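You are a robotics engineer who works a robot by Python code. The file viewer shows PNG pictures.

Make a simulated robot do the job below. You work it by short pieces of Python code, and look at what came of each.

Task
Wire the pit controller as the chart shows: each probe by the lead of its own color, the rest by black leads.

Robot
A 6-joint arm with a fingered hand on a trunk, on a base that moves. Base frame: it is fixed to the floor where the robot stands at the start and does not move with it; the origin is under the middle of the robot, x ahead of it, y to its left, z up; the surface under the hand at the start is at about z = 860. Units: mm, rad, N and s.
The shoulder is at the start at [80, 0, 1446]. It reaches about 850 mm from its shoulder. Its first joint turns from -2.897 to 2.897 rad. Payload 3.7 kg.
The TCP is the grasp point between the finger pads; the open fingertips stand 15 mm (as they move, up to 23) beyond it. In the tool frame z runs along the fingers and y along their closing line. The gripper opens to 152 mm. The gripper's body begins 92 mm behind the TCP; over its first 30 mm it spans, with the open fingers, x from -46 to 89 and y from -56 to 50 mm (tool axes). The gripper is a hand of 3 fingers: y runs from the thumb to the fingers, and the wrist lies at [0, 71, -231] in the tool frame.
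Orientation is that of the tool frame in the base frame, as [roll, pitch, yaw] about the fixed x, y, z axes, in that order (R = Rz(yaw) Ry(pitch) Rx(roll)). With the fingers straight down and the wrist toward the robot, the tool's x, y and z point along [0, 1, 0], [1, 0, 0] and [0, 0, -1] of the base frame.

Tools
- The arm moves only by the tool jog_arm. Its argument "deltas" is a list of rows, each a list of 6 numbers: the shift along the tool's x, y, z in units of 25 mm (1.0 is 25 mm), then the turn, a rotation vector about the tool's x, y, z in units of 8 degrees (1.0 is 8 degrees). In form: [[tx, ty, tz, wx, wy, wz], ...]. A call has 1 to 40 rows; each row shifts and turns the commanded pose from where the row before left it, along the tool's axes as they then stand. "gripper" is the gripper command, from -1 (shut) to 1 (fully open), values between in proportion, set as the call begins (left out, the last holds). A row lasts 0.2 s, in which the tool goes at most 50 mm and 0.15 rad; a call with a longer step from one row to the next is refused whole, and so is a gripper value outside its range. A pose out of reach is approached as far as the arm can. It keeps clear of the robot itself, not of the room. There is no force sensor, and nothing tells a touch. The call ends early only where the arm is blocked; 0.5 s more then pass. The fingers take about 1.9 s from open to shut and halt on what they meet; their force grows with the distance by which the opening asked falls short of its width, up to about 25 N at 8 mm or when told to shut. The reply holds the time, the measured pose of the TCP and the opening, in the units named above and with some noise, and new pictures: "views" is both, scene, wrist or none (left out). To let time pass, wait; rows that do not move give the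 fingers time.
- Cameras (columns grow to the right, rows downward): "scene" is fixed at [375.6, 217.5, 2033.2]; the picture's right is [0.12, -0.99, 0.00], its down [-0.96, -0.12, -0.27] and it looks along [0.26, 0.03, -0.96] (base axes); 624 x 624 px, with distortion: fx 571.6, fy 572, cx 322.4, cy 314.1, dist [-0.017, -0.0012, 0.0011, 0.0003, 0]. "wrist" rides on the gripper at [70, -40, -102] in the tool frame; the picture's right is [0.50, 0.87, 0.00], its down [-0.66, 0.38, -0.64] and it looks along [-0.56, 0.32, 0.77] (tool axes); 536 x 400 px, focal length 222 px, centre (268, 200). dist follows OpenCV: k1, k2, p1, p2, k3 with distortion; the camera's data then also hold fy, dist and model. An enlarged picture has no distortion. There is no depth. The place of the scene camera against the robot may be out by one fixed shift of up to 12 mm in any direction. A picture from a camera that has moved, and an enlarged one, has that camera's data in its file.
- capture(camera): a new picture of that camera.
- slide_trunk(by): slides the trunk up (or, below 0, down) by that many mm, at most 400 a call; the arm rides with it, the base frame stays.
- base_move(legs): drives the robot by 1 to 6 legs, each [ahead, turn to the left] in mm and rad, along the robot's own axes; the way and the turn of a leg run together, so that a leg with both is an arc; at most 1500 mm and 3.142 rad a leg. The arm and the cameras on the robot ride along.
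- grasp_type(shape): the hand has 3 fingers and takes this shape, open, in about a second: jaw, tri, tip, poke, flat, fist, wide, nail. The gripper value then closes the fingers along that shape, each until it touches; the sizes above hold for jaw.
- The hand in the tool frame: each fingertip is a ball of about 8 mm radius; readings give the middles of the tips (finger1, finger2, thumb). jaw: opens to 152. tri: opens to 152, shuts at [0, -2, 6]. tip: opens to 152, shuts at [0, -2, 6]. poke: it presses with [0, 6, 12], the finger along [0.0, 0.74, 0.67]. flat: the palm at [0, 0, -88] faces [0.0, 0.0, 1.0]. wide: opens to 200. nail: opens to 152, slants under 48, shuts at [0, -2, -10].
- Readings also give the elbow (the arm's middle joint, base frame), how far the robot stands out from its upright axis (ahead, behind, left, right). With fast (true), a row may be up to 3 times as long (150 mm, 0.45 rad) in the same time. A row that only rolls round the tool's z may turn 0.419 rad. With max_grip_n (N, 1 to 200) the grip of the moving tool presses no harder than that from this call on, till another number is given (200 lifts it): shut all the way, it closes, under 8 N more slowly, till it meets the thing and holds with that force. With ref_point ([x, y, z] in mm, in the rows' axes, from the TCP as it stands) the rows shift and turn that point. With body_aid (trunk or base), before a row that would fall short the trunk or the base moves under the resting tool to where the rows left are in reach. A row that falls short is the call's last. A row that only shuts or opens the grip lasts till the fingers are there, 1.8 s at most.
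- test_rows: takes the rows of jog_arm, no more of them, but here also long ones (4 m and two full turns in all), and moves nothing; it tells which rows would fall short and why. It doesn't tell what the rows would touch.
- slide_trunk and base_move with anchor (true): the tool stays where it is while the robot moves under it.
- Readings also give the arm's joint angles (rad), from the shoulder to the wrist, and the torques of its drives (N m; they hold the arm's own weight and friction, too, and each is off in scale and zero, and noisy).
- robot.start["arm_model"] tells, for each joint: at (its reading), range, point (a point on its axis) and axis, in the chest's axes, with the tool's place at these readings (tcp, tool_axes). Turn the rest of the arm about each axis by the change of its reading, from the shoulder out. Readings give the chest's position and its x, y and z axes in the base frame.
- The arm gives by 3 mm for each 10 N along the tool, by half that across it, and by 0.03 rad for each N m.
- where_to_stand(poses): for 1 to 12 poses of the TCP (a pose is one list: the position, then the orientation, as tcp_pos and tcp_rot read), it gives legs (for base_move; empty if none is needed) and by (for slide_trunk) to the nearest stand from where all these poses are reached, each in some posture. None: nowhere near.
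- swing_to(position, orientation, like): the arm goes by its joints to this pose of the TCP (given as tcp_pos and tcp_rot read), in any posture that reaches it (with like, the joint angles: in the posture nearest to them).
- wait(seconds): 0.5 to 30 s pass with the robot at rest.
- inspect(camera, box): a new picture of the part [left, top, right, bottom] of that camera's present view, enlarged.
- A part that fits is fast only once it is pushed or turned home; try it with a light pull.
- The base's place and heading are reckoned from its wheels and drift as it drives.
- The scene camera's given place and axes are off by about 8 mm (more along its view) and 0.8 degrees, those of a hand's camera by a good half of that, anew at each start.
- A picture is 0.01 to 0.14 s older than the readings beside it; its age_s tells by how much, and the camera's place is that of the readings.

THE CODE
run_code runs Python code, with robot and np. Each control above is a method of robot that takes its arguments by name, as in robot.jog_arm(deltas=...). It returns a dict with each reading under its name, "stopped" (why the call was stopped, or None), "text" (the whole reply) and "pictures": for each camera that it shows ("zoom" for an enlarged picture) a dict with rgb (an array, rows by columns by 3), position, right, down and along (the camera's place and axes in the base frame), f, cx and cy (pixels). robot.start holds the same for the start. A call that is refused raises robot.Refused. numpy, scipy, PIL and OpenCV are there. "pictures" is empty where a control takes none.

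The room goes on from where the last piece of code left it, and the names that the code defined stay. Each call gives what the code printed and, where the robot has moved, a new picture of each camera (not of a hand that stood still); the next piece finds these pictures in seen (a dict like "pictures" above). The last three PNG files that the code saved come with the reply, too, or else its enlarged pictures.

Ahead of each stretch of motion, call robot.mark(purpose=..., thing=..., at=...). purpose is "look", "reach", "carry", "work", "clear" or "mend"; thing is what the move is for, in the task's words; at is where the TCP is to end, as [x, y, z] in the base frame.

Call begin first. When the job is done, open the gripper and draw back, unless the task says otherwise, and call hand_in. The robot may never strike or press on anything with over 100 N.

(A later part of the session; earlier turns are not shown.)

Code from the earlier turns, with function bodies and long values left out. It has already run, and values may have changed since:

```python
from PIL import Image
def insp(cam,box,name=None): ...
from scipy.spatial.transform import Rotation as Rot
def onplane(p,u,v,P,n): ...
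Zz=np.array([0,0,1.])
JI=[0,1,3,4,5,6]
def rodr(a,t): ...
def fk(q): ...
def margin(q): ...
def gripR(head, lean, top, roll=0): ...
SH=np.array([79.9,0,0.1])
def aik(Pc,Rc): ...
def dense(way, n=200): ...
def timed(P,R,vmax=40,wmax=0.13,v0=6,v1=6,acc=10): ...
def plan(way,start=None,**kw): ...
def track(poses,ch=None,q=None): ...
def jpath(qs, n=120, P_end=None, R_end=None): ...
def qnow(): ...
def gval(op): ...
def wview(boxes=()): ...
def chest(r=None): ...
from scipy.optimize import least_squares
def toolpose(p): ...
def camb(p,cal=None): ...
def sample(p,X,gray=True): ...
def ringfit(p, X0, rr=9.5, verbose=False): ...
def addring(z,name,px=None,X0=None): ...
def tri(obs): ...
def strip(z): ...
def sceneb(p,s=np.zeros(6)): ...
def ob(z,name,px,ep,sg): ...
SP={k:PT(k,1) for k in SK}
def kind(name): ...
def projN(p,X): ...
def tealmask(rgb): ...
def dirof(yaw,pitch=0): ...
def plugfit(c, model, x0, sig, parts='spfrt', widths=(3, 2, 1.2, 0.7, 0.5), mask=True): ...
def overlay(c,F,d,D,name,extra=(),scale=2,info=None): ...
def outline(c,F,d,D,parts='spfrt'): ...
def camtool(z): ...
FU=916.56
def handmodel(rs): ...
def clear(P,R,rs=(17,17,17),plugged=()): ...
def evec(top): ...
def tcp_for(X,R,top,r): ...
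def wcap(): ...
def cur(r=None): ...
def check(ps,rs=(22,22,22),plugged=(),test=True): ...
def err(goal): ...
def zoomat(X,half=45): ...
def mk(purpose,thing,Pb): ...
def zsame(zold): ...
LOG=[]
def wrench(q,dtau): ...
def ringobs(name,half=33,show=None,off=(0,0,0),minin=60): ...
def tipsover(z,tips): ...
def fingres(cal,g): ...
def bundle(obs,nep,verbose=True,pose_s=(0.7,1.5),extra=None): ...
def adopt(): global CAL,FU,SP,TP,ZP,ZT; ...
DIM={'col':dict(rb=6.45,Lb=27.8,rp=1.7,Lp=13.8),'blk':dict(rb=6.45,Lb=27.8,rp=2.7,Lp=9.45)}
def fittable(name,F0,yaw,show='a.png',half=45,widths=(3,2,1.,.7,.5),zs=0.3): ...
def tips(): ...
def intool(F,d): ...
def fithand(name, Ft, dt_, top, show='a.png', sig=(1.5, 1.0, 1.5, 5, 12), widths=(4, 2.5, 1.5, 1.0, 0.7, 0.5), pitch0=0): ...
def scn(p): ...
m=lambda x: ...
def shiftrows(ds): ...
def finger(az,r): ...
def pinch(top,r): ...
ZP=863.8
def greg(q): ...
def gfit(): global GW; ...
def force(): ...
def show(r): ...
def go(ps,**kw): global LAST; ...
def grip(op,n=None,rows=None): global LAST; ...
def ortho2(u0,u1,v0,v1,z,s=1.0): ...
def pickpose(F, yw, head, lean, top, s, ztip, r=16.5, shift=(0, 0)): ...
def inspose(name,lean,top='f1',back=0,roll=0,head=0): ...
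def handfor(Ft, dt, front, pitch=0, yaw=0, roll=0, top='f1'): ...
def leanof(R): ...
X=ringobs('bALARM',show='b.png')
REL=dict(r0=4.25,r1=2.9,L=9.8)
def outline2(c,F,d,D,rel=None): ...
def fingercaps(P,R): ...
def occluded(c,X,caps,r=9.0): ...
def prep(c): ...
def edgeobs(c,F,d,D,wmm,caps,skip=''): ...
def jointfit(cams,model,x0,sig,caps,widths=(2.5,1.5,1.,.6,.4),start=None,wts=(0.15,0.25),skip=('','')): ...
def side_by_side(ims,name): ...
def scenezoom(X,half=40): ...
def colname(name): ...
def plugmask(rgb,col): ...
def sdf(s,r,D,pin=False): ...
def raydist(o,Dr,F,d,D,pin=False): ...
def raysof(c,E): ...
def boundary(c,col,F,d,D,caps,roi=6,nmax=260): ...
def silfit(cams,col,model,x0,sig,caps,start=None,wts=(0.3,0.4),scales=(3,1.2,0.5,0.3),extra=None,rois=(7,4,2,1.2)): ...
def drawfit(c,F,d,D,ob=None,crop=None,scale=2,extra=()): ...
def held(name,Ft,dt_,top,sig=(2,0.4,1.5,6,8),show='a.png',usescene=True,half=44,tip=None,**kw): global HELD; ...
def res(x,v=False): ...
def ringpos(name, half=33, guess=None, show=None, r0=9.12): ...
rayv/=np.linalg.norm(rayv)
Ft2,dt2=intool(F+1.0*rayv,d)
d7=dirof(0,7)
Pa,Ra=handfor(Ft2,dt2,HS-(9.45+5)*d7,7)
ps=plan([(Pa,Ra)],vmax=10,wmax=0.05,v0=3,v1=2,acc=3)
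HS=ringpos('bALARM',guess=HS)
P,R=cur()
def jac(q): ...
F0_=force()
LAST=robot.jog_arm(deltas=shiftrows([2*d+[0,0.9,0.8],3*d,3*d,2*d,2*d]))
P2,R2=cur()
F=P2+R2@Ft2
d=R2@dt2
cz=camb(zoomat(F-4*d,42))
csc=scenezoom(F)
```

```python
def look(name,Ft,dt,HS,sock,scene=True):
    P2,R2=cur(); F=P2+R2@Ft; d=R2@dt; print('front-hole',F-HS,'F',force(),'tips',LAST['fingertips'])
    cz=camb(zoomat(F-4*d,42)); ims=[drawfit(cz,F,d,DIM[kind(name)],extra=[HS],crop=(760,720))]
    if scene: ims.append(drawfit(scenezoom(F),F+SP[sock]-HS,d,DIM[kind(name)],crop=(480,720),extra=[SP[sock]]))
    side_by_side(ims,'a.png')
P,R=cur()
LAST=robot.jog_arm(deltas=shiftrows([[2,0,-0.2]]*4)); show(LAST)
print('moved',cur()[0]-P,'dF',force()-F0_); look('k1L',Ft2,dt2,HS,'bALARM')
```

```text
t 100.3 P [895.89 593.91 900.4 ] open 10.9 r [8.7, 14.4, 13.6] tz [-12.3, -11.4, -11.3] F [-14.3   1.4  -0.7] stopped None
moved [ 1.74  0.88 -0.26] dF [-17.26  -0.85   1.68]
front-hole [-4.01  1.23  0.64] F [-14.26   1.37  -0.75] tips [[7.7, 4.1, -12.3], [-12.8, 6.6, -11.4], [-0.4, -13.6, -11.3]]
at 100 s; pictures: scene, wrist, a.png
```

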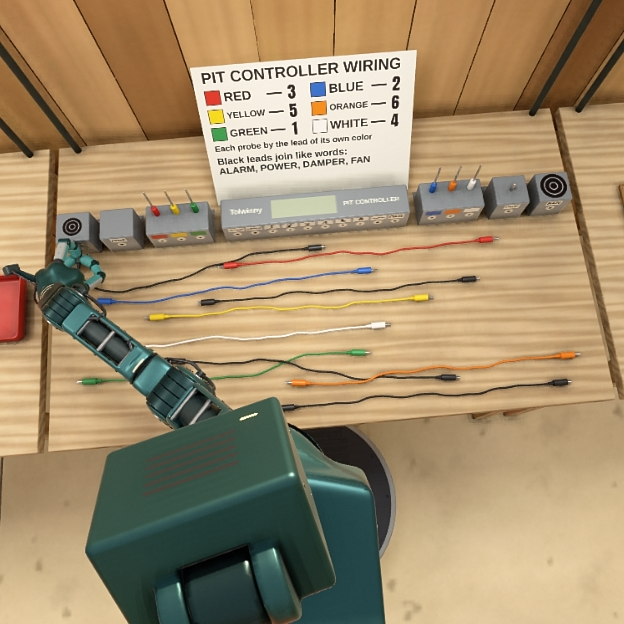

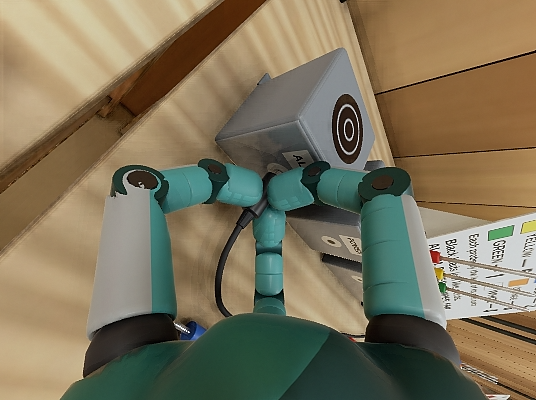

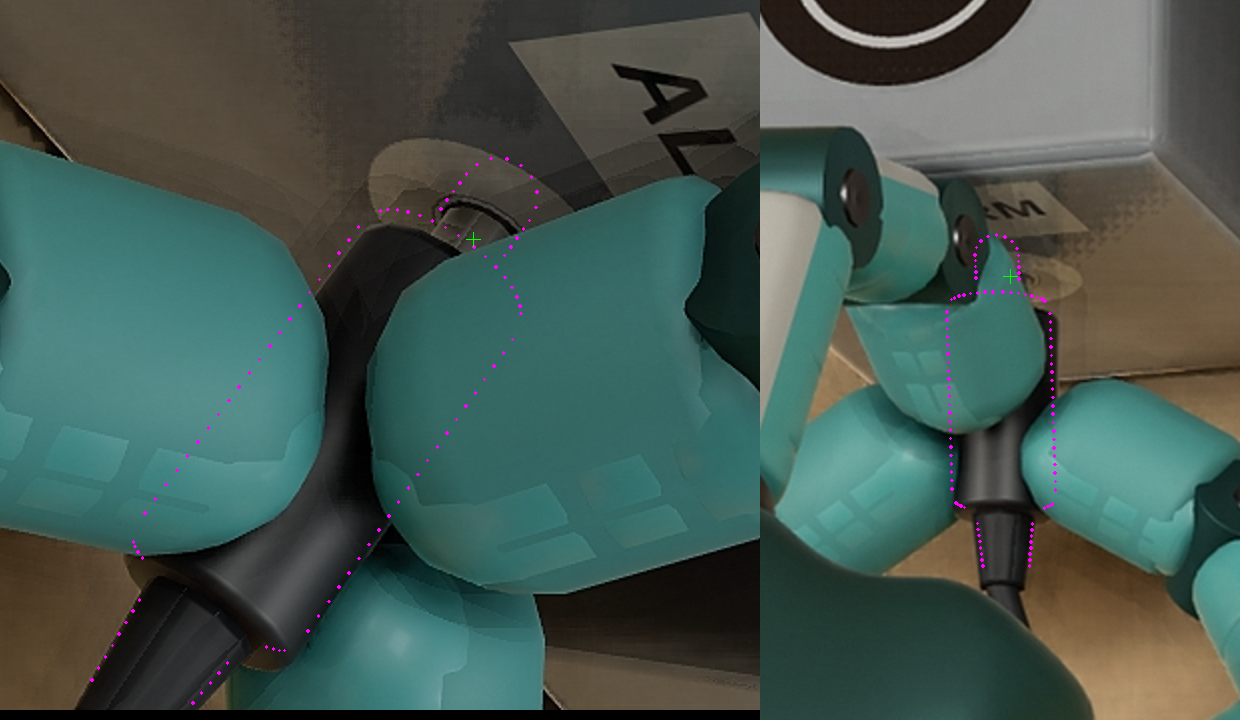

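```python
def fullwrench(tau0,q0_,X):
    q=qnow(); tau=np.array(LAST['joint torques'])[JI]; dtau=(tau-greg(q)@GW[:4])-(tau0-greg(q0_)@GW[:4])
    p,r,pts,axs=fk(q); C,Rc=chest(); pts=C+pts@Rc.T; axs=axs@Rc.T
    J=np.hstack([np.cross(axs,X-pts)/1000,axs]); print('dtau',dtau)
    w=np.array([1,1,1,3,3,4.])
    for dz in (0,20,40):
        Jf=np.cross(axs,X+[0,0,dz]-pts)/1000; f,res,_,_=np.linalg.lstsq(Jf*w[:,None],-dtau*w,rcond=None); print('  contact dz',dz,'f',f,'res',np.sqrt(res))
    return np.linalg.solve(J,-dtau)
print(fullwrench(LOG[-1]['tau'],LOG[-1]['q'],HS))
print(LAST['text']); P,R=cur(); print(clear(P,R,(8.7,14.4,13.6)))
w=wcap(); z=insp('wrist',[240,120,400,240],'a.png')
cs=scenezoom(HS+[0,0,20],20); Image.fromarray(cs['rgb']).save('b.png')
```

```text
dtau [ 6.77  4.43  1.34 -1.74  1.47 -0.65]
  contact dz 0 f [-15.74  -0.01   1.17] res [0.9]
  contact dz 20 f [-16.83  -0.28   0.89] res [0.26]
  contact dz 40 f [-17.6   -0.48   0.31] res [0.54]
[-17.68  -1.19   1.17   0.15  -0.46   0.15]
clock: 100.3
tcp_pos: [736.4, 781.8, 900.3]
tcp_rot: [2.544, -0.79, 0.932]
opening: 10.9
shape: nail
fingertips: [[7.7, 4.1, -12.3], [-12.8, 6.6, -11.4], [-0.4, -13.6, -11.3]]
joint angles: [-0.869, 0.579, 0.0, 1.065, -0.002, -0.852, 1.674]
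joint torques: [6.31, 18.91, 0.05, 7.39, -1.83, 2.12, -0.87]
elbow: [458.6, 459.5, 1076.6]
joints allow a turn about the tool's z of: [0.698, -1.047]
trunk travel left (down, up): [-702.0, 138.0]
robot x, y, heading: [276.6, 250.2, 0.208]
stands out: [574.0, 268.0, 521.0, 304.0]
chest position: [276.7, 253.8, 1341.9]
chest axes: [[0.978, 0.2085, 0.0034], [-0.2085, 0.978, 0.0001], [-0.0033, -0.0008, 1.0]]
{'table': (26.5, 'f23'), 'box': (1.3, 'f13'), 'probe': (153.4, 'f24'), 'chart': (278.1, 'f27')}
at 100 s; pictures: a.png, b.png
```

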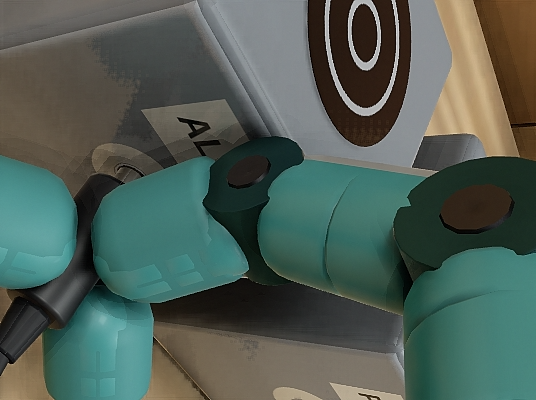

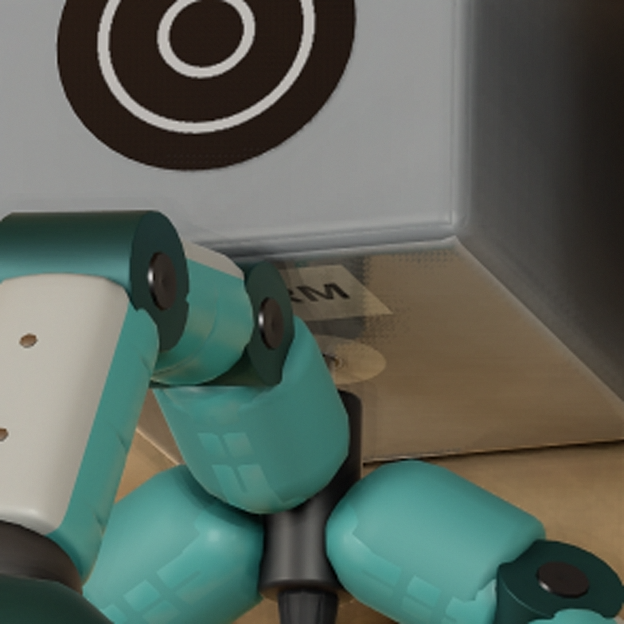

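```python
def pivotrows(deg,shift,n,top='f1',P=None,R=None):
    if P is None: P,R=cur()
    T=[P+R@np.array(t) for t,nm in zip(LAST['fingertips'],('f1','f2','thumb')) if nm!=top]; pc=np.mean(T,0)+[2,0,-4]
    ax=R@np.cross([0,0,1.],evec(top)); out=[]
    for t in np.linspace(0,1,n+1):
        M=rodr(ax,np.radians(deg)*t); out.append((pc+M@(P-pc)+t*np.array(shift),M@R))
    return out
ps=pivotrows(12,[0,-0.5,2],6); print(leanof(ps[-1][1])); check(ps,(9,14.4,13.6))
go(ps); print(fullwrench(LOG[-2]['tau'],LOG[-2]['q'],HS)); look('k1L',Ft2,dt2,HS,'bALARM')
```

```text
66.4
rows 6 clear {'table': (24.9, 'f27'), 'box': (1.2, 'f13'), 'probe': (152.7, 'f24'), 'chart': (277.7, 'f26')} margin [1.94 1.59 1.02 2.61 1.15 1.22] max dq 0.05 nan 0 elbow min z 1063 qend [-0.92  0.52  1.05 -0.25 -0.66  1.78]
every row is in reach
t 102.0 P [900.09 593.95 902.11] open 10.5 r [8.1, 14.4, 12.1] tz [-10.1, -11.4, -12.2] F [-8.8 -1.3 -1.7] stopped None
  err [ 5.17  0.5  -2.62] mrad [-2.99 11.64 -1.33] q [-0.92  0.53  1.03 -0.24 -0.66  1.77]
dtau [ 3.11  4.23  1.19 -0.97  0.89 -0.49]
  contact dz 0 f [-9.65 -1.52 -0.71] res [0.77]
  contact dz 20 f [-10.    -1.66  -1.08] res [0.62]
  contact dz 40 f [-10.06  -1.7   -1.64] res [0.65]
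[-12.11  -5.21   0.85   0.49  -0.04   0.78]
front-hole [0.6  1.19 4.87] F [-8.77 -1.32 -1.67] tips [[7.1, 3.8, -10.1], [-12.8, 6.6, -11.4], [0.2, -12.1, -12.2]]
at 102 s; pictures: scene, wrist, a.png
```

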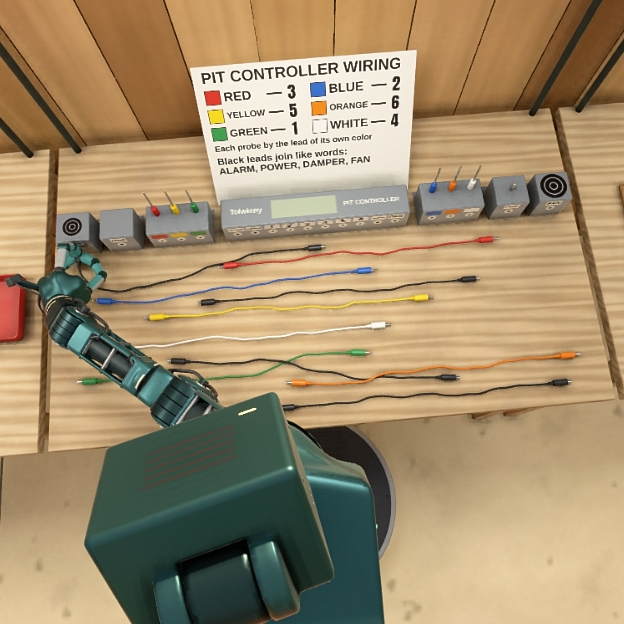

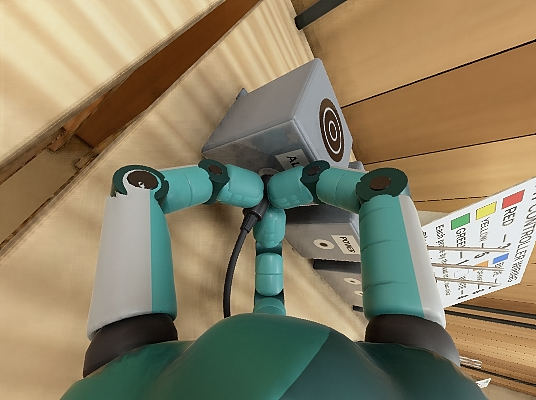

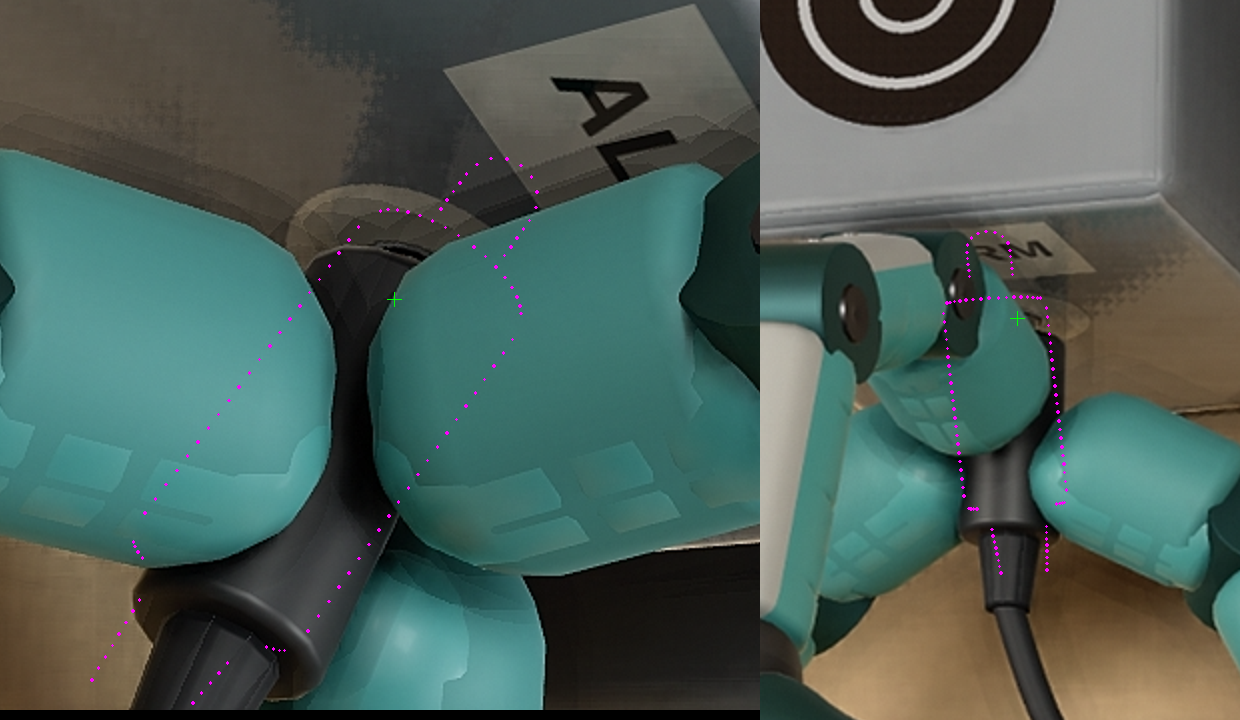

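```python
P,R=cur(); cz=camb(zoomat(HS-[14,0,0],44)); csc=scenezoom(SP['bALARM']-[14,0,0],26)
Image.fromarray(cz['rgb']).resize((1072,800),Image.BICUBIC).save('a.png'); Image.fromarray(csc['rgb']).save('b.png')
print(tips()-HS, clear(P,R,(8.1,14.4,12.1)))
```

```text
[[-18.07   3.31  17.21]
 [-26.56  -8.42   3.22]
 [-24.97  14.2    5.44]] {'table': (23.1, 'f27'), 'box': (3.9, 'f13'), 'probe': (150.4, 'f24'), 'chart': (275.5, 'f27')}
at 102 s; pictures: a.png, b.png
```

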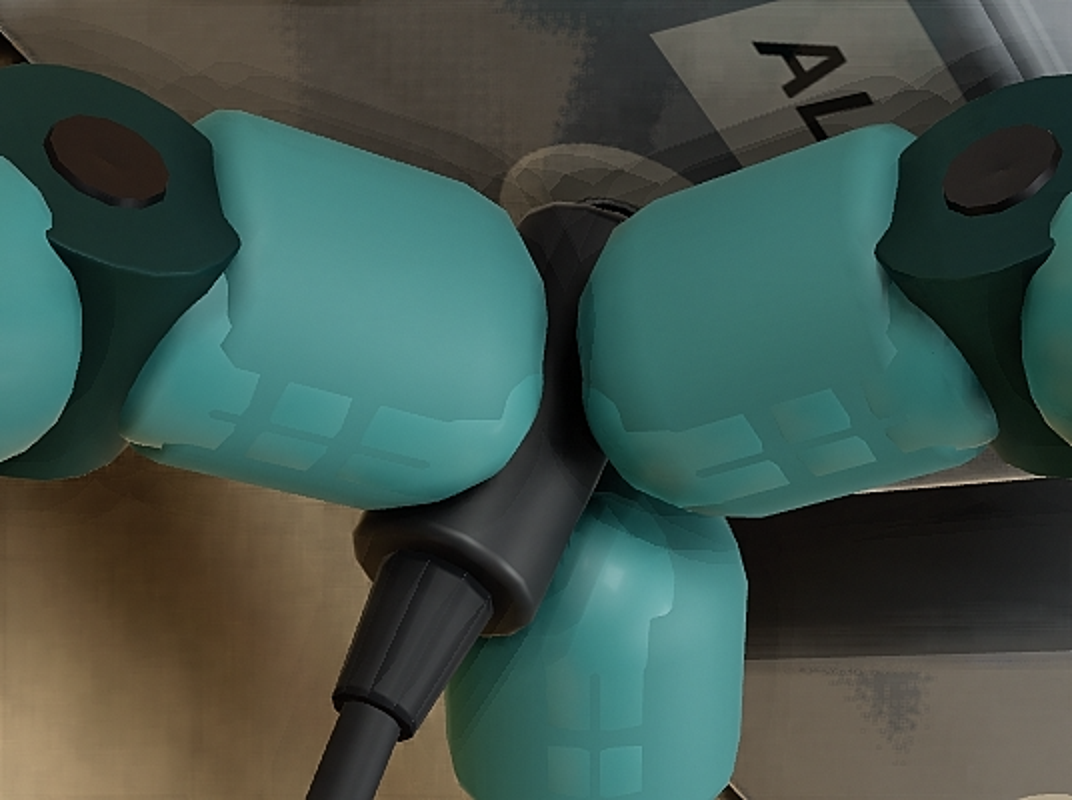

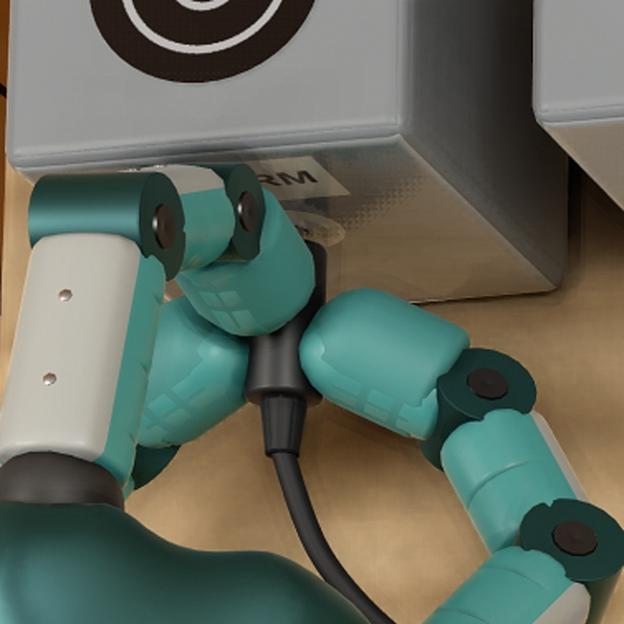

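```python
REL.update(r0=3.9,r1=2.8)
body=np.array([(525,215),(545,204),(580,202),(610,212),(625,222),(605,463),(565,545),(530,618),(515,632),(490,636),(353,540),(360,562),(372,578),(362,513),(385,560),(334,692),(490,615),(414,733)])/2
ringp=np.array([(501,195),(507,170),(520,157),(565,143),(620,150),(680,177)])/2
def res(x):
    H=HS+x[5:8]; F=H+x[:3]; d=dirof(x[3],x[4]); D=DIM['blk']
    rp=[np.linalg.norm(onplane(cz,*p,H,np.array([1.,0,0]))-H)-9.12 for p in ringp]
    m=F+d*(-x[0]/d[0])-H
    return np.r_[raydist(cz['position'],raysof(cz,body),F,d,D)[0]/0.12,np.array(rp)/0.12,x[5:8]/1.0,m[1:]/0.5]
s=least_squares(res,[-3,0,0,0,0,0,0,0],loss='soft_l1'); x=s.x; print(x,np.sqrt(np.diag(np.linalg.inv(s.jac.T@s.jac))),s.fun)
H=HS+x[5:8]; F=H+x[:3]; d=dirof(x[3],x[4]); print([np.round([(t-F)@d,(t-F)@np.cross(Zz,d),(t-F)@np.cross(d,np.cross(Zz,d))],1) for t in tips()])
drawfit(cz,F,d,DIM['blk'],crop=(760,720),extra=[H]).save('a.png'); Ft3,dt3=intool(F,d)
```

```text
[-2.52  0.19 -0.13  1.11  6.41  0.64  1.06  1.6 ] [0.62 0.35 0.38 2.19 2.81 0.49 0.38 0.46] [-0.22  0.13  1.13  0.42 -1.11  0.17 -0.3  -0.4   0.59  1.79 -0.46 -0.07  0.71  0.79 -9.64 -0.32 -8.32  0.77 -2.41  0.03  0.56  0.72 -0.38 -0.51  0.64  1.06  1.6   0.48  0.31]
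[array([-14.3,   2.4,  17.3]), array([-24.5,  -9.1,   4.5]), array([-22.3,  13.3,   6.5])]
at 102 s; pictures: a.png
```

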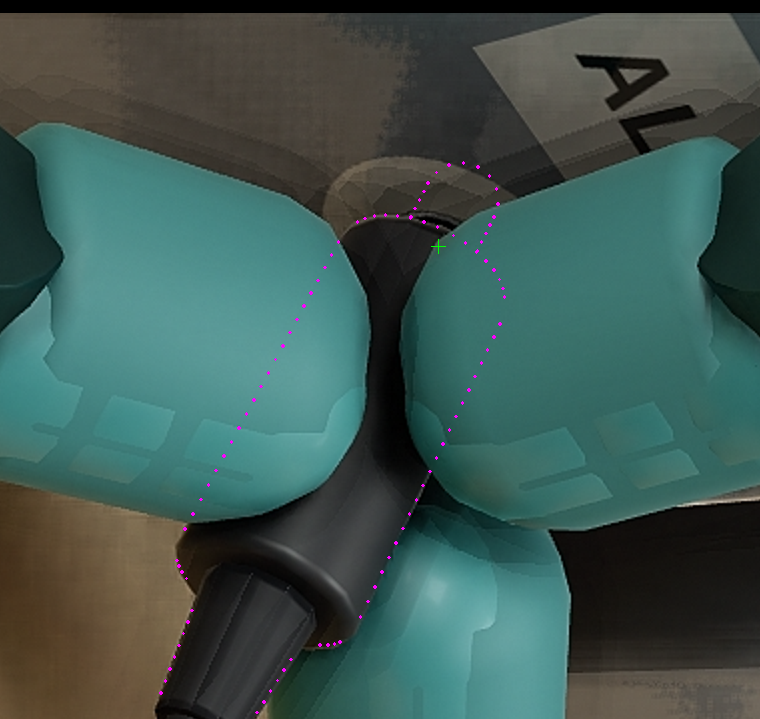

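```python
ps=pivotrows(3,[5,-1.4,0.6],4); check(ps,(8.1,14.4,12.1))
go(ps,max_grip_n=25); print(fullwrench(LOG[-3]['tau'],LOG[-3]['q'],HS)); look('k1L',Ft3,dt3,H,'bALARM')
```

```text
rows 4 clear {'table': (21.6, 'f27'), 'box': (0.9, 'f13'), 'probe': (146.5, 'f24'), 'chart': (271.4, 'f27')} margin [1.95 1.63 0.95 2.55 1.35 1.2 ] max dq 0.02 nan 0 elbow min z 1067 qend [-0.92  0.53  0.99 -0.31 -0.6   1.81]
every row is in reach
t 103.3 P [902.83 592.79 901.22] open 10.8 r [7.2, 14.4, 13.8] tz [-11.4, -11.4, -12.6] F [-7.5  2.7 -4.2] stopped None
  err [-1.96  0.23 -2.09] mrad [-1.57  1.68  4.65] q [-0.92  0.53  1.   -0.3  -0.6   1.8 ]
dtau [ 4.6   3.99  1.73 -1.26  0.69 -0.5 ]
  contact dz 0 f [-10.29   0.79  -1.86] res [0.34]
  contact dz 20 f [-10.15   1.01  -2.59] res [0.41]
  contact dz 40 f [-9.77  1.24 -3.39] res [0.82]
[-10.98  -0.06  -1.8    0.15  -0.15   0.14]
front-hole [ 0.44 -0.94 -0.48] F [-7.5   2.7  -4.21] tips [[6.0, 4.0, -11.4], [-12.8, 6.6, -11.4], [-0.9, -13.8, -12.6]]
at 103 s; pictures: scene, wrist, a.png
```

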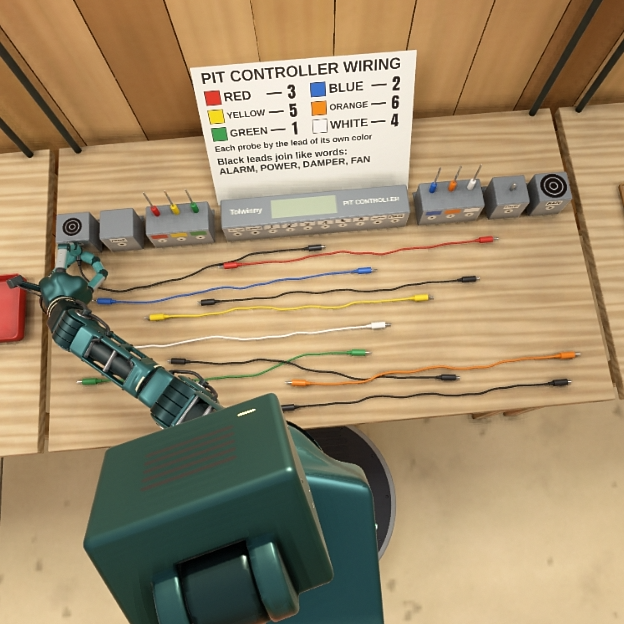

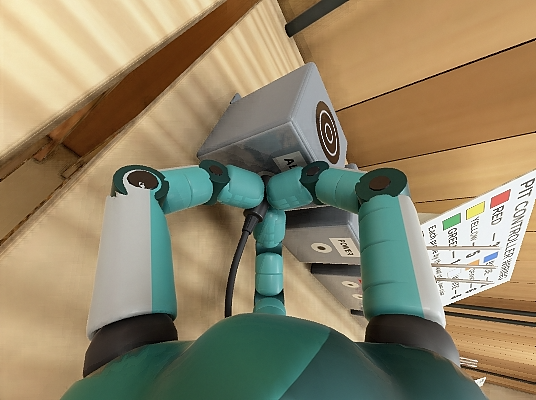

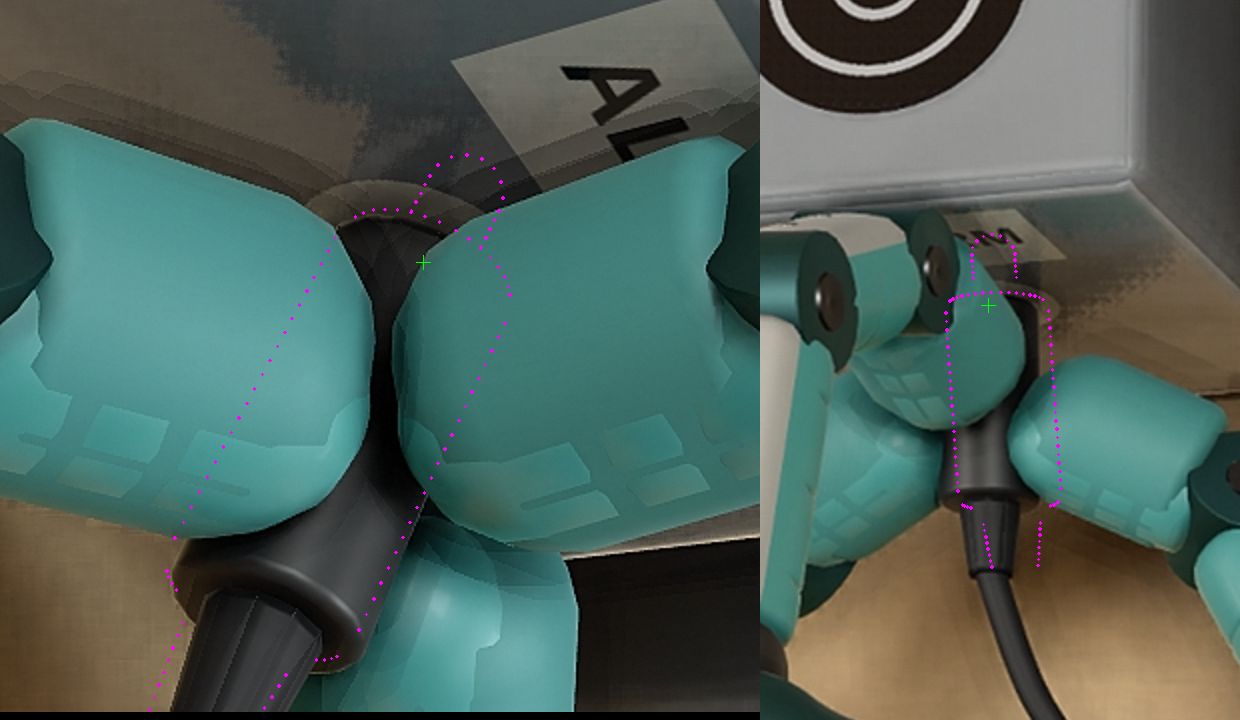

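```python
P,R=cur(); tauA,qA=LOG[-4]['tau'],LOG[-4]['q']
LAST=robot.jog_arm(deltas=shiftrows([[-2,0,0]]*3)); show(LAST); print('moved',cur()[0]-P)
print(fullwrench(tauA,qA,HS)); print(LAST['chest position']); look('k1L',Ft3,dt3,H,'bALARM')
```

```text
t 104.4 P [902.59 591.32 902.94] open 9.8 r [7.2, 14.4, 13.1] tz [-11.4, -11.4, -12.6] F [-3.   0.5 -1.2] stopped None
moved [-0.24 -1.48  1.72]
dtau [ 1.84  2.1   0.09 -0.68  0.16  0.01]
  contact dz 0 f [-3.79  1.02 -1.06] res [1.31]
  contact dz 20 f [-3.78  1.16 -1.33] res [1.25]
  contact dz 40 f [-3.7   1.28 -1.62] res [1.22]
[-7.48 -6.12  3.08  0.68  0.6   1.86]
[280.1, 255.6, 1342.4]
front-hole [ 0.21 -2.43  1.26] F [-3.04  0.49 -1.21] tips [[6.0, 4.0, -11.4], [-12.8, 6.6, -11.4], [0.4, -13.1, -12.6]]
at 104 s; pictures: scene, wrist, a.png
```

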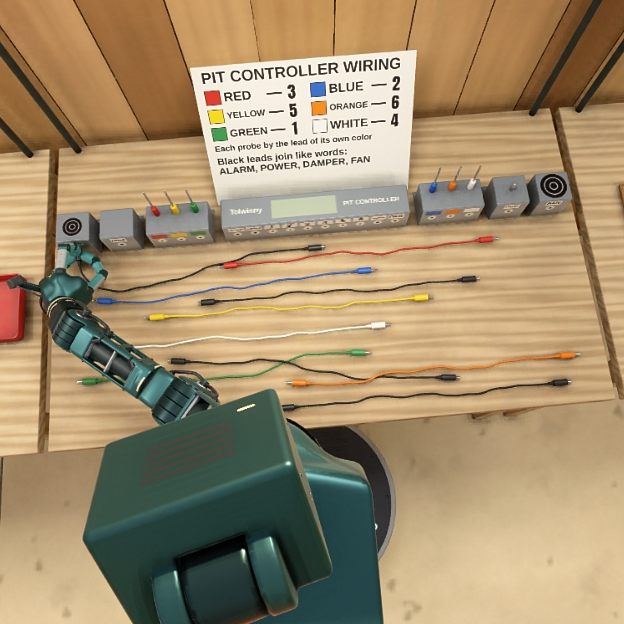

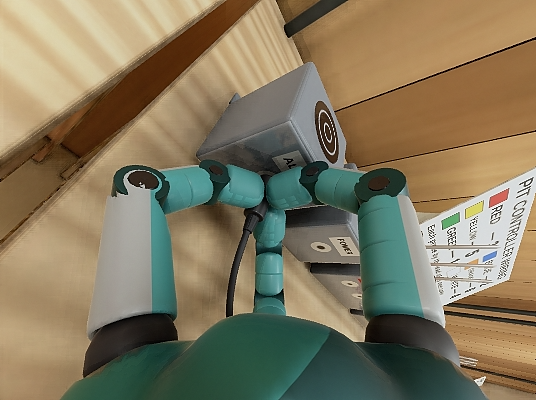

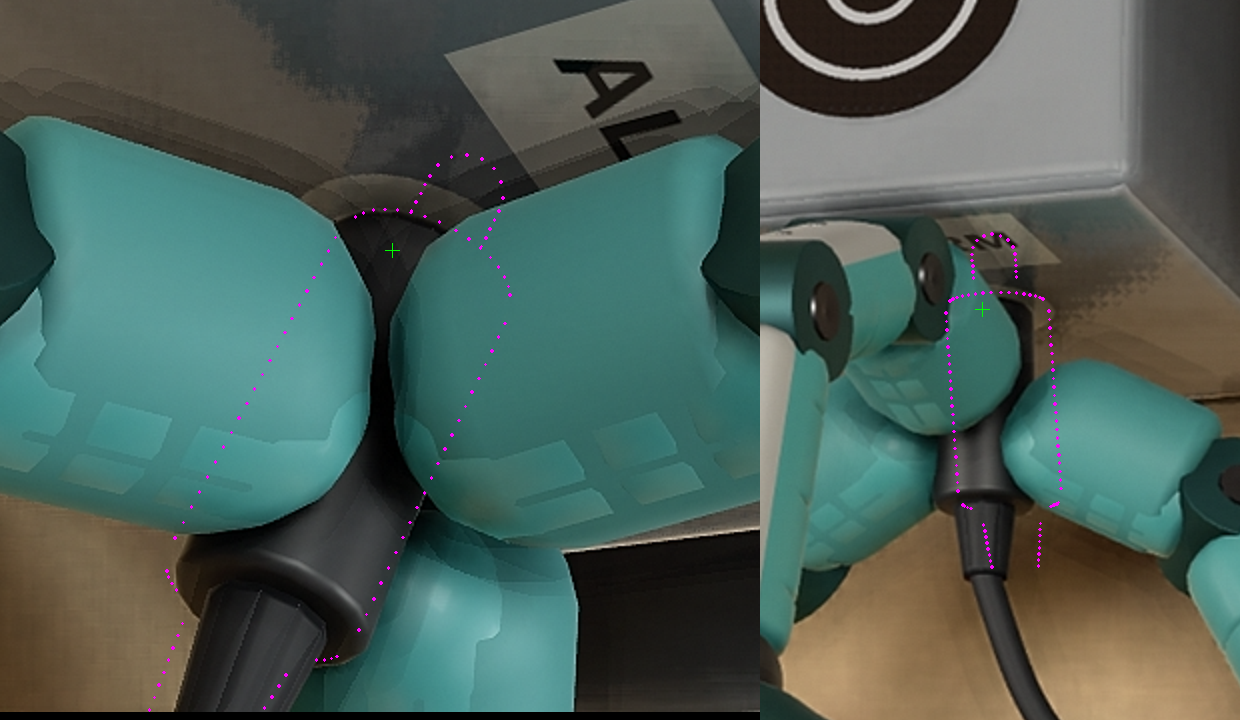

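```python
P,R=cur()
LAST=robot.jog_arm(deltas=shiftrows([[-1.25,0,0]]*2)); show(LAST); print('moved',cur()[0]-P)
print(fullwrench(tauA,qA,HS)); print(LAST['chest position']); look('k1L',Ft3,dt3,H,'bALARM')
```

```text
t 105.3 P [902.24 591.27 903.17] open 9.6 r [6.8, 13.3, 13.1] tz [-10.9, -10.1, -12.6] F [-1.3 -0.5  0. ] stopped None
moved [-0.35 -0.04  0.23]
dtau [ 0.65  1.2  -0.51 -0.34  0.01  0.05]
  contact dz 0 f [-1.95  0.24 -0.12] res [1.21]
  contact dz 20 f [-2.08  0.2  -0.17] res [1.2]
  contact dz 40 f [-2.18  0.14 -0.23] res [1.19]
[-5.89 -7.08  4.33  0.73  0.63  1.8 ]
[280.2, 255.4, 1342.4]
front-hole [-0.14 -2.47  1.51] F [-1.34 -0.5   0.05] tips [[5.5, 4.0, -10.9], [-11.7, 6.3, -10.1], [0.4, -13.1, -12.6]]
at 105 s; pictures: scene, wrist, a.png
```

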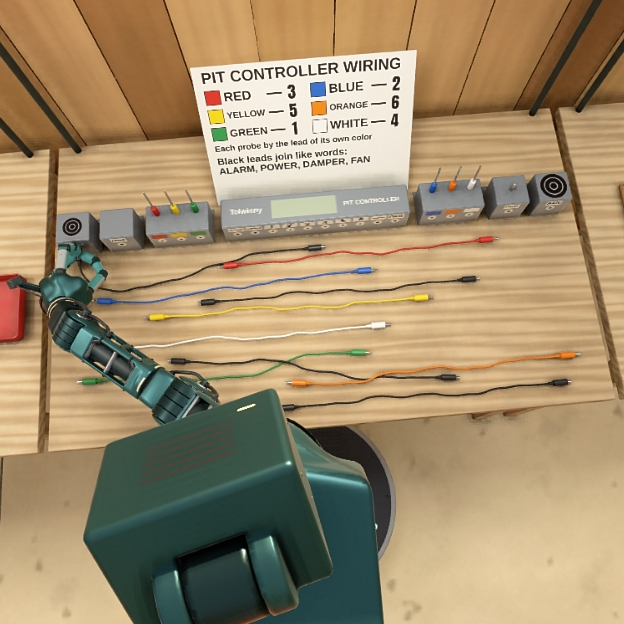

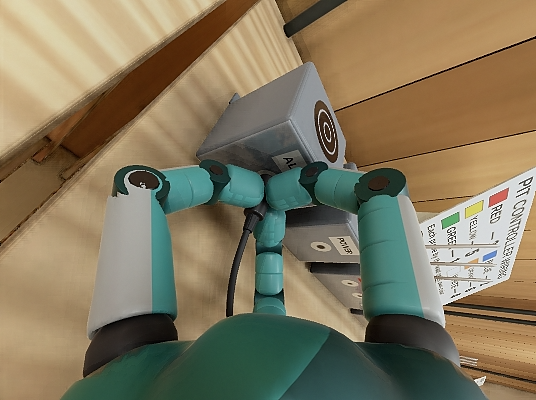

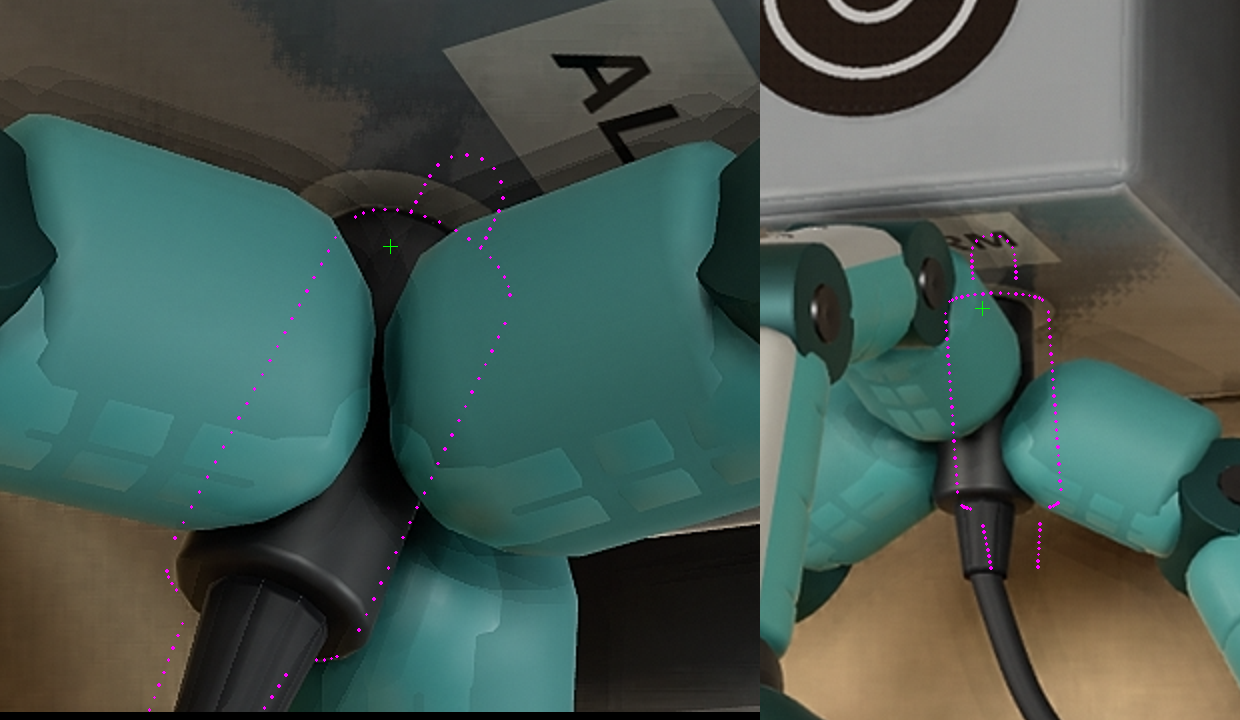

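```python
def nbclear(X,r,dv):
    # distance of spheres (socket frame) to a seated plug dv to the side; rigid part and cable
    rad=np.hypot(X[:,1]-dv,X[:,2]); rigid=sdf(X[:,0],rad,DIM['blk'])-r
    t=np.linspace(0,1,12); cab=np.c_[-38-85*t,np.full(12,dv),-38*(3*t**2-2*t**3)]
    return rigid.min(),(np.linalg.norm(X[:,None]-cab[None],axis=2).min(1)-r-2).min()
def flush(lean,roll,yaw,s,rs=(7.5,13.5,13.5),top='f1',up=5.,back=0):
    R=gripR(yaw,lean,top); M=rodr(np.array([1.,0,0]),np.radians(roll))
    P=tcp_for([-s-back,0,up],R,top,rs[1]); S,L=handmodel(rs); X=(P+S[:,:3]@R.T)@M.T; r=S[:,3].copy(); r[[i for i,l in enumerate(L) if l[-1] in '012' and l[:2] in('f1','f2','th')and l[-1]!='b']]=9.5
    box=np.linalg.norm(np.maximum(0,np.c_[-X[:,0],X[:,2]-39]),axis=1)-r
    return dict(box=round(box.min()-1.3,1),table=round((X[:,2]-r+39.7).min(),1),left=np.round(nbclear(X,r,37.3),1),right=np.round(nbclear(X,r,-37.3),1))
for lean,s in ((54,29),(60,27),(66,24.5),(69,23.5)):
    for roll,yaw in ((0,0),(20,0),(28,0),(35,0),(20,8),(28,8),(28,-8)):
        print(lean,s,'roll',roll,'yaw',yaw,flush(lean,roll,yaw,s))
```

```text
54 29 roll 0 yaw 0 {'box': np.float64(0.6), 'table': np.float64(28.7), 'left': array([-5.6, -9.7]), 'right': array([-5.6, -9.7])}
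54 29 roll 20 yaw 0 {'box': np.float64(0.6), 'table': np.float64(16.1), 'left': array([0.1, 0.9]), 'right': array([ 1.1, -5.5])}
54 29 roll 28 yaw 0 {'box': np.float64(0.6), 'table': np.float64(9.3), 'left': array([4.1, 4.8]), 'right': array([ 5.1, -2.7])}
54 29 roll 35 yaw 0 {'box': np.float64(0.6), 'table': np.float64(3.7), 'left': array([7.7, 8.4]), 'right': array([ 7.2, -5.2])}
54 29 roll 20 yaw 8 {'box': np.float64(0.8), 'table': np.float64(14.4), 'left': array([2.2, 2.3]), 'right': array([-1., -2.])}
54 29 roll 28 yaw 8 {'box': np.float64(0.8), 'table': np.float64(6.9), 'left': array([5.4, 6. ]), 'right': array([3.4, 1.6])}
54 29 roll 28 yaw -8 {'box': np.float64(0.8), 'table': np.float64(12.1), 'left': array([2.7, 4.9]), 'right': array([ 6.3, -9.5])}
60 27 roll 0 yaw 0 {'box': np.float64(2.0), 'table': np.float64(27.7), 'left': array([ -5.8, -10.1]), 'right': array([ -5.8, -10.1])}
60 27 roll 20 yaw 0 {'box': np.float64(2.0), 'table': np.float64(12.2), 'left': array([-1.1, -0.1]), 'right': array([ 1.6, -3.9])}
60 27 roll 28 yaw 0 {'box': np.float64(2.0), 'table': np.float64(5.6), 'left': array([2.9, 3.8]), 'right': array([ 4.7, -5.4])}
60 27 roll 35 yaw 0 {'box': np.float64(2.0), 'table': np.float64(0.3), 'left': array([5.8, 7.4]), 'right': array([ 6.9, -6.9])}
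60 27 roll 20 yaw 8 {'box': np.float64(2.1), 'table': np.float64(10.5), 'left': array([0.3, 0.6]), 'right': array([-0.6,  0.8])}
60 27 roll 28 yaw 8 {'box': np.float64(2.1), 'table': np.float64(3.3), 'left': array([3.7, 4.4]), 'right': array([3.2, 0.5])}
60 27 roll 28 yaw -8 {'box': np.float64(2.1), 'table': np.float64(8.4), 'left': array([0.4, 4.5]), 'right': array([ 6.6, -8.5])}
66 24.5 roll 0 yaw 0 {'box': np.float64(3.0), 'table': np.float64(25.5), 'left': array([-7.5, -9.1]), 'right': array([-7.5, -9.1])}
66 24.5 roll 20 yaw 0 {'box': np.float64(3.0), 'table': np.float64(8.3), 'left': array([-2.7, -2.2]), 'right': array([ 1. , -5.7])}
66 24.5 roll 28 yaw 0 {'box': np.float64(3.0), 'table': np.float64(2.0), 'left': array([0.3, 2.6]), 'right': array([ 4.2, -6.3])}
66 24.5 roll 35 yaw 0 {'box': np.float64(3.0), 'table': np.float64(-3.1), 'left': array([3.4, 6.8]), 'right': array([ 6.8, -9.4])}
66 24.5 roll 20 yaw 8 {'box': np.float64(3.1), 'table': np.float64(6.7), 'left': array([-1.1, -1.5]), 'right': array([-0.9,  0.2])}
66 24.5 roll 28 yaw 8 {'box': np.float64(3.1), 'table': np.float64(-0.3), 'left': array([2.4, 3. ]), 'right': array([ 3.3, -2.1])}
66 24.5 roll 28 yaw -8 {'box': np.float64(3.1), 'table': np.float64(4.8), 'left': array([-1.6,  2.9]), 'right': array([  5.7, -12.6])}
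69 23.5 roll 0 yaw 0 {'box': np.float64(3.8), 'table': np.float64(23.4), 'left': array([-8.6, -9.1]), 'right': array([-8.6, -9.1])}
69 23.5 roll 20 yaw 0 {'box': np.float64(3.8), 'table': np.float64(6.4), 'left': array([-4. , -3.3]), 'right': array([ 0.7, -6.2])}
69 23.5 roll 28 yaw 0 {'box': np.float64(3.8), 'table': np.float64(0.3), 'left': array([-0.8,  1.6]), 'right': array([ 4.2, -9.1])}
69 23.5 roll 35 yaw 0 {'box': np.float64(3.8), 'table': np.float64(-4.7), 'left': array([2.4, 5.8]), 'right': array([  6.9, -10.2])}
69 23.5 roll 20 yaw 8 {'box': np.float64(3.9), 'table': np.float64(4.8), 'left': array([-1.6, -2.2]), 'right': array([-0.6, -1.3])}
69 23.5 roll 28 yaw 8 {'box': np.float64(3.9), 'table': np.float64(-2.0), 'left': array([1.8, 2.2]), 'right': array([ 3.7, -3.1])}
69 23.5 roll 28 yaw -8 {'box': np.float64(3.9), 'table': np.float64(3.0), 'left': array([-2.2,  2.3]), 'right': array([  5.5, -12.3])}
at 105 s; pictures: none, as the robot has not moved
```

```python
ortho2(700,960,-320,640,ZP,1.7).save('a.png')
```

```text
at 105 s; pictures: a.png
```

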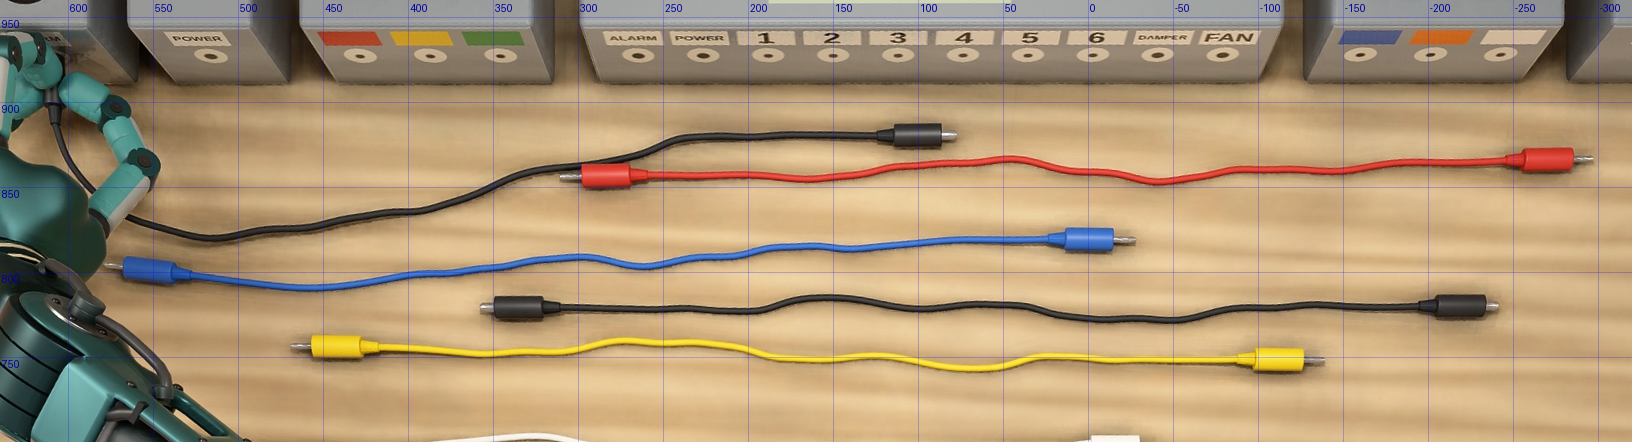

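```python
FR={'redL':(856,297,90),'redR':(866,-287,-90),'k1R':(881,87,-90),'blueL':(803,567,83),'blueR':(819,-14,-92),'k2L':(779,349,90),'k2R':(780,-233,-90),
 'yelL':(756,457,90),'yelR':(748,-126,-91),'whL':(696,554,90),'whR':(697,-30,-90),'k3L':(660,414,82),'k3R':(575,-160,-97),'grL':(633,596,88),'grR':(640,17,-97),
 'orL':(594,171,85),'orR':(599,-408,-90),'k4L':(543,198,90),'k4R':(544,-384,-90)}
def pk(name,dh=0,lean=32,top='f1',sh=0):
    u,v,y=FR[name]; return pickpose(np.array([u,v,ZP]),y,y-np.sign(y)*dh,lean,top,23,870.3,shift=(sh,0))
def homepose(sock,lean,roll=0,top='f1',s=25,back=0):
    R=gripR(0,lean,top,roll); up=rodr(np.array([1.,0,0]),np.radians(roll))@np.array([0,0,5.]); return tcp_for(SP[sock]-[s+back,0,0]+up,R,top,13.5),R
C,Rc=chest(); SHO=C+Rc@SH; print('shoulder',SHO,'chest',C)
def bestq(P,R,sho):
    Cc=np.array(sho,float)-Rc@SH; best=(-9,None)
    for q in aik(Rc.T@(P-Cc),Rc.T@R):
        if q[4]>0: continue
        el=Cc+Rc@fk(q)[2][2]; m=min(margin(q)[[0,1,3,4,5]].min(),(q[2]-0.3)*0.7,2.56-q[2],-q[4]-0.15,(el[2]-945)/100 if el[0]>430 else 9)
        if m>best[0]: best=(m,q)
    return best
zs=(1280,1310,1340,1370,1400,1430)
for nm in FR:
    print(nm.ljust(6),'|'.join(' '.join('%3d'%max(-9,round(100*min(bestq(*pk(nm,8),(su,sv,z))[0],bestq(pk(nm,8)[0]+[0,0,15],pk(nm,8)[1],(su,sv,z))[0],0.99))) for z in zs) for su,sv in ((407,183),(460,183),(350,183),(407,-20))))
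```

```text
shoulder [ 410.79  183.44 1342.46] chest [ 330.91  185.05 1342.4 ]
redL    -9  -9  -9  -9  -4  -9| -9  -9  -9  -9  -9  -9| -9  -9  -9  -9  -9  -9| -9  -8   4  -9  -9  -9
redR    42  33  20  -9  -9  -9| 55  56  48  38  23  -9| -9  -9  -9  -9  -9  -9| 42  57  67  75  67  58
k1R     32  55  65  70  69  67| 12  38  58  69  69  69| 57  67  69  62  52  41| 29  26  23  19  15   9
blueL   -9  -5   4  15  18  -9| -9  -9  -4   5  15  26|  2  14  -9  -9  -9  -9| -9  -9  -9  -9  -9  -9
blueR   15  41  59  69  80  81|  2  28  53  65  75  85| 36  57  67  78  72  63| 15  41  40  37  34  31
k2L     -9  -9  -9  -9  -9  -9| -9  -9  -9  -9  -9  -9| -9  -9  -9  -9  -7   6| -9  -9  -7   3  15   9
k2R     40  50  59  69  61  50| 31  40  49  59  69  65| 53  62  59  51  40  25|  5  32  54  65  76  87
yelL    -9  -9  -9  -9  -9   1| -9  -9  -9  -9  -9  -5| -9  -9  -9  -9   2  15|  1  11  18  -9  -9  -9
yelR    11  37  50  61  71  82|  1  28  44  54  65  75| 27  48  58  68  79  70| -5  23  45  53  63  71
whL     -9  -9  -9  -7   3  13| -9  -9  -9  -8   1  11| -9  -9  -9  -1   9  21| -9  -9  -9  -9  -9  -9
whR     -7  29  38  47  57  67| -8  16  25  35  45  56| 29  40  52  63  72  83| 17  25  33  35  31  28
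k3L     -9  -9  -9  -9  -9  -7| -9  -9  -9  -9  -9  -4| -9  -9  -9  -9  -9  -6| -9  -5   3  12  21  30
k3R     11  22  32  43  53  63| -7  13  24  34  44  54| 18  29  40  51  61  72| -9  -4   6  17  28  40
grL     -9  -9  -6   2  11  21| -9  -9  -4   4  13  22| -9  -9  -5   3  13  23|  6  -9  -9  -9  -9  -9
grR      3  11  21  30  41  52| -9   0  10  21  31  43| 19  27  35  44  54  65| 10   7   2  -4  -9  -9
orL     -9  -9  -9  -9  -9  -9| -9  -9  -9  -9  -9  -9| -9  -9  -9  -9  -9  -9| -9  -9  -9  -9  -9  -9
orR     35  44  43  32  13  -9| 27  35  44  39  25  -9| 46  42  31  15  -9  -9|  4  19  28  38  48  57
k4L     -9  -9  -9  -9  -9  -9| -9  -9  -9  -9  -9  -9| -9  -9  -9  -9  -9  -9| -9  -9  -9  -9  -9  -7
k4R     22  30  38  47  42  28| 15  23  31  40  45  32| 30  38  47  47  35  17| -1   9  19  29  39  48
at 105 s; pictures: none, as the robot has not moved
```

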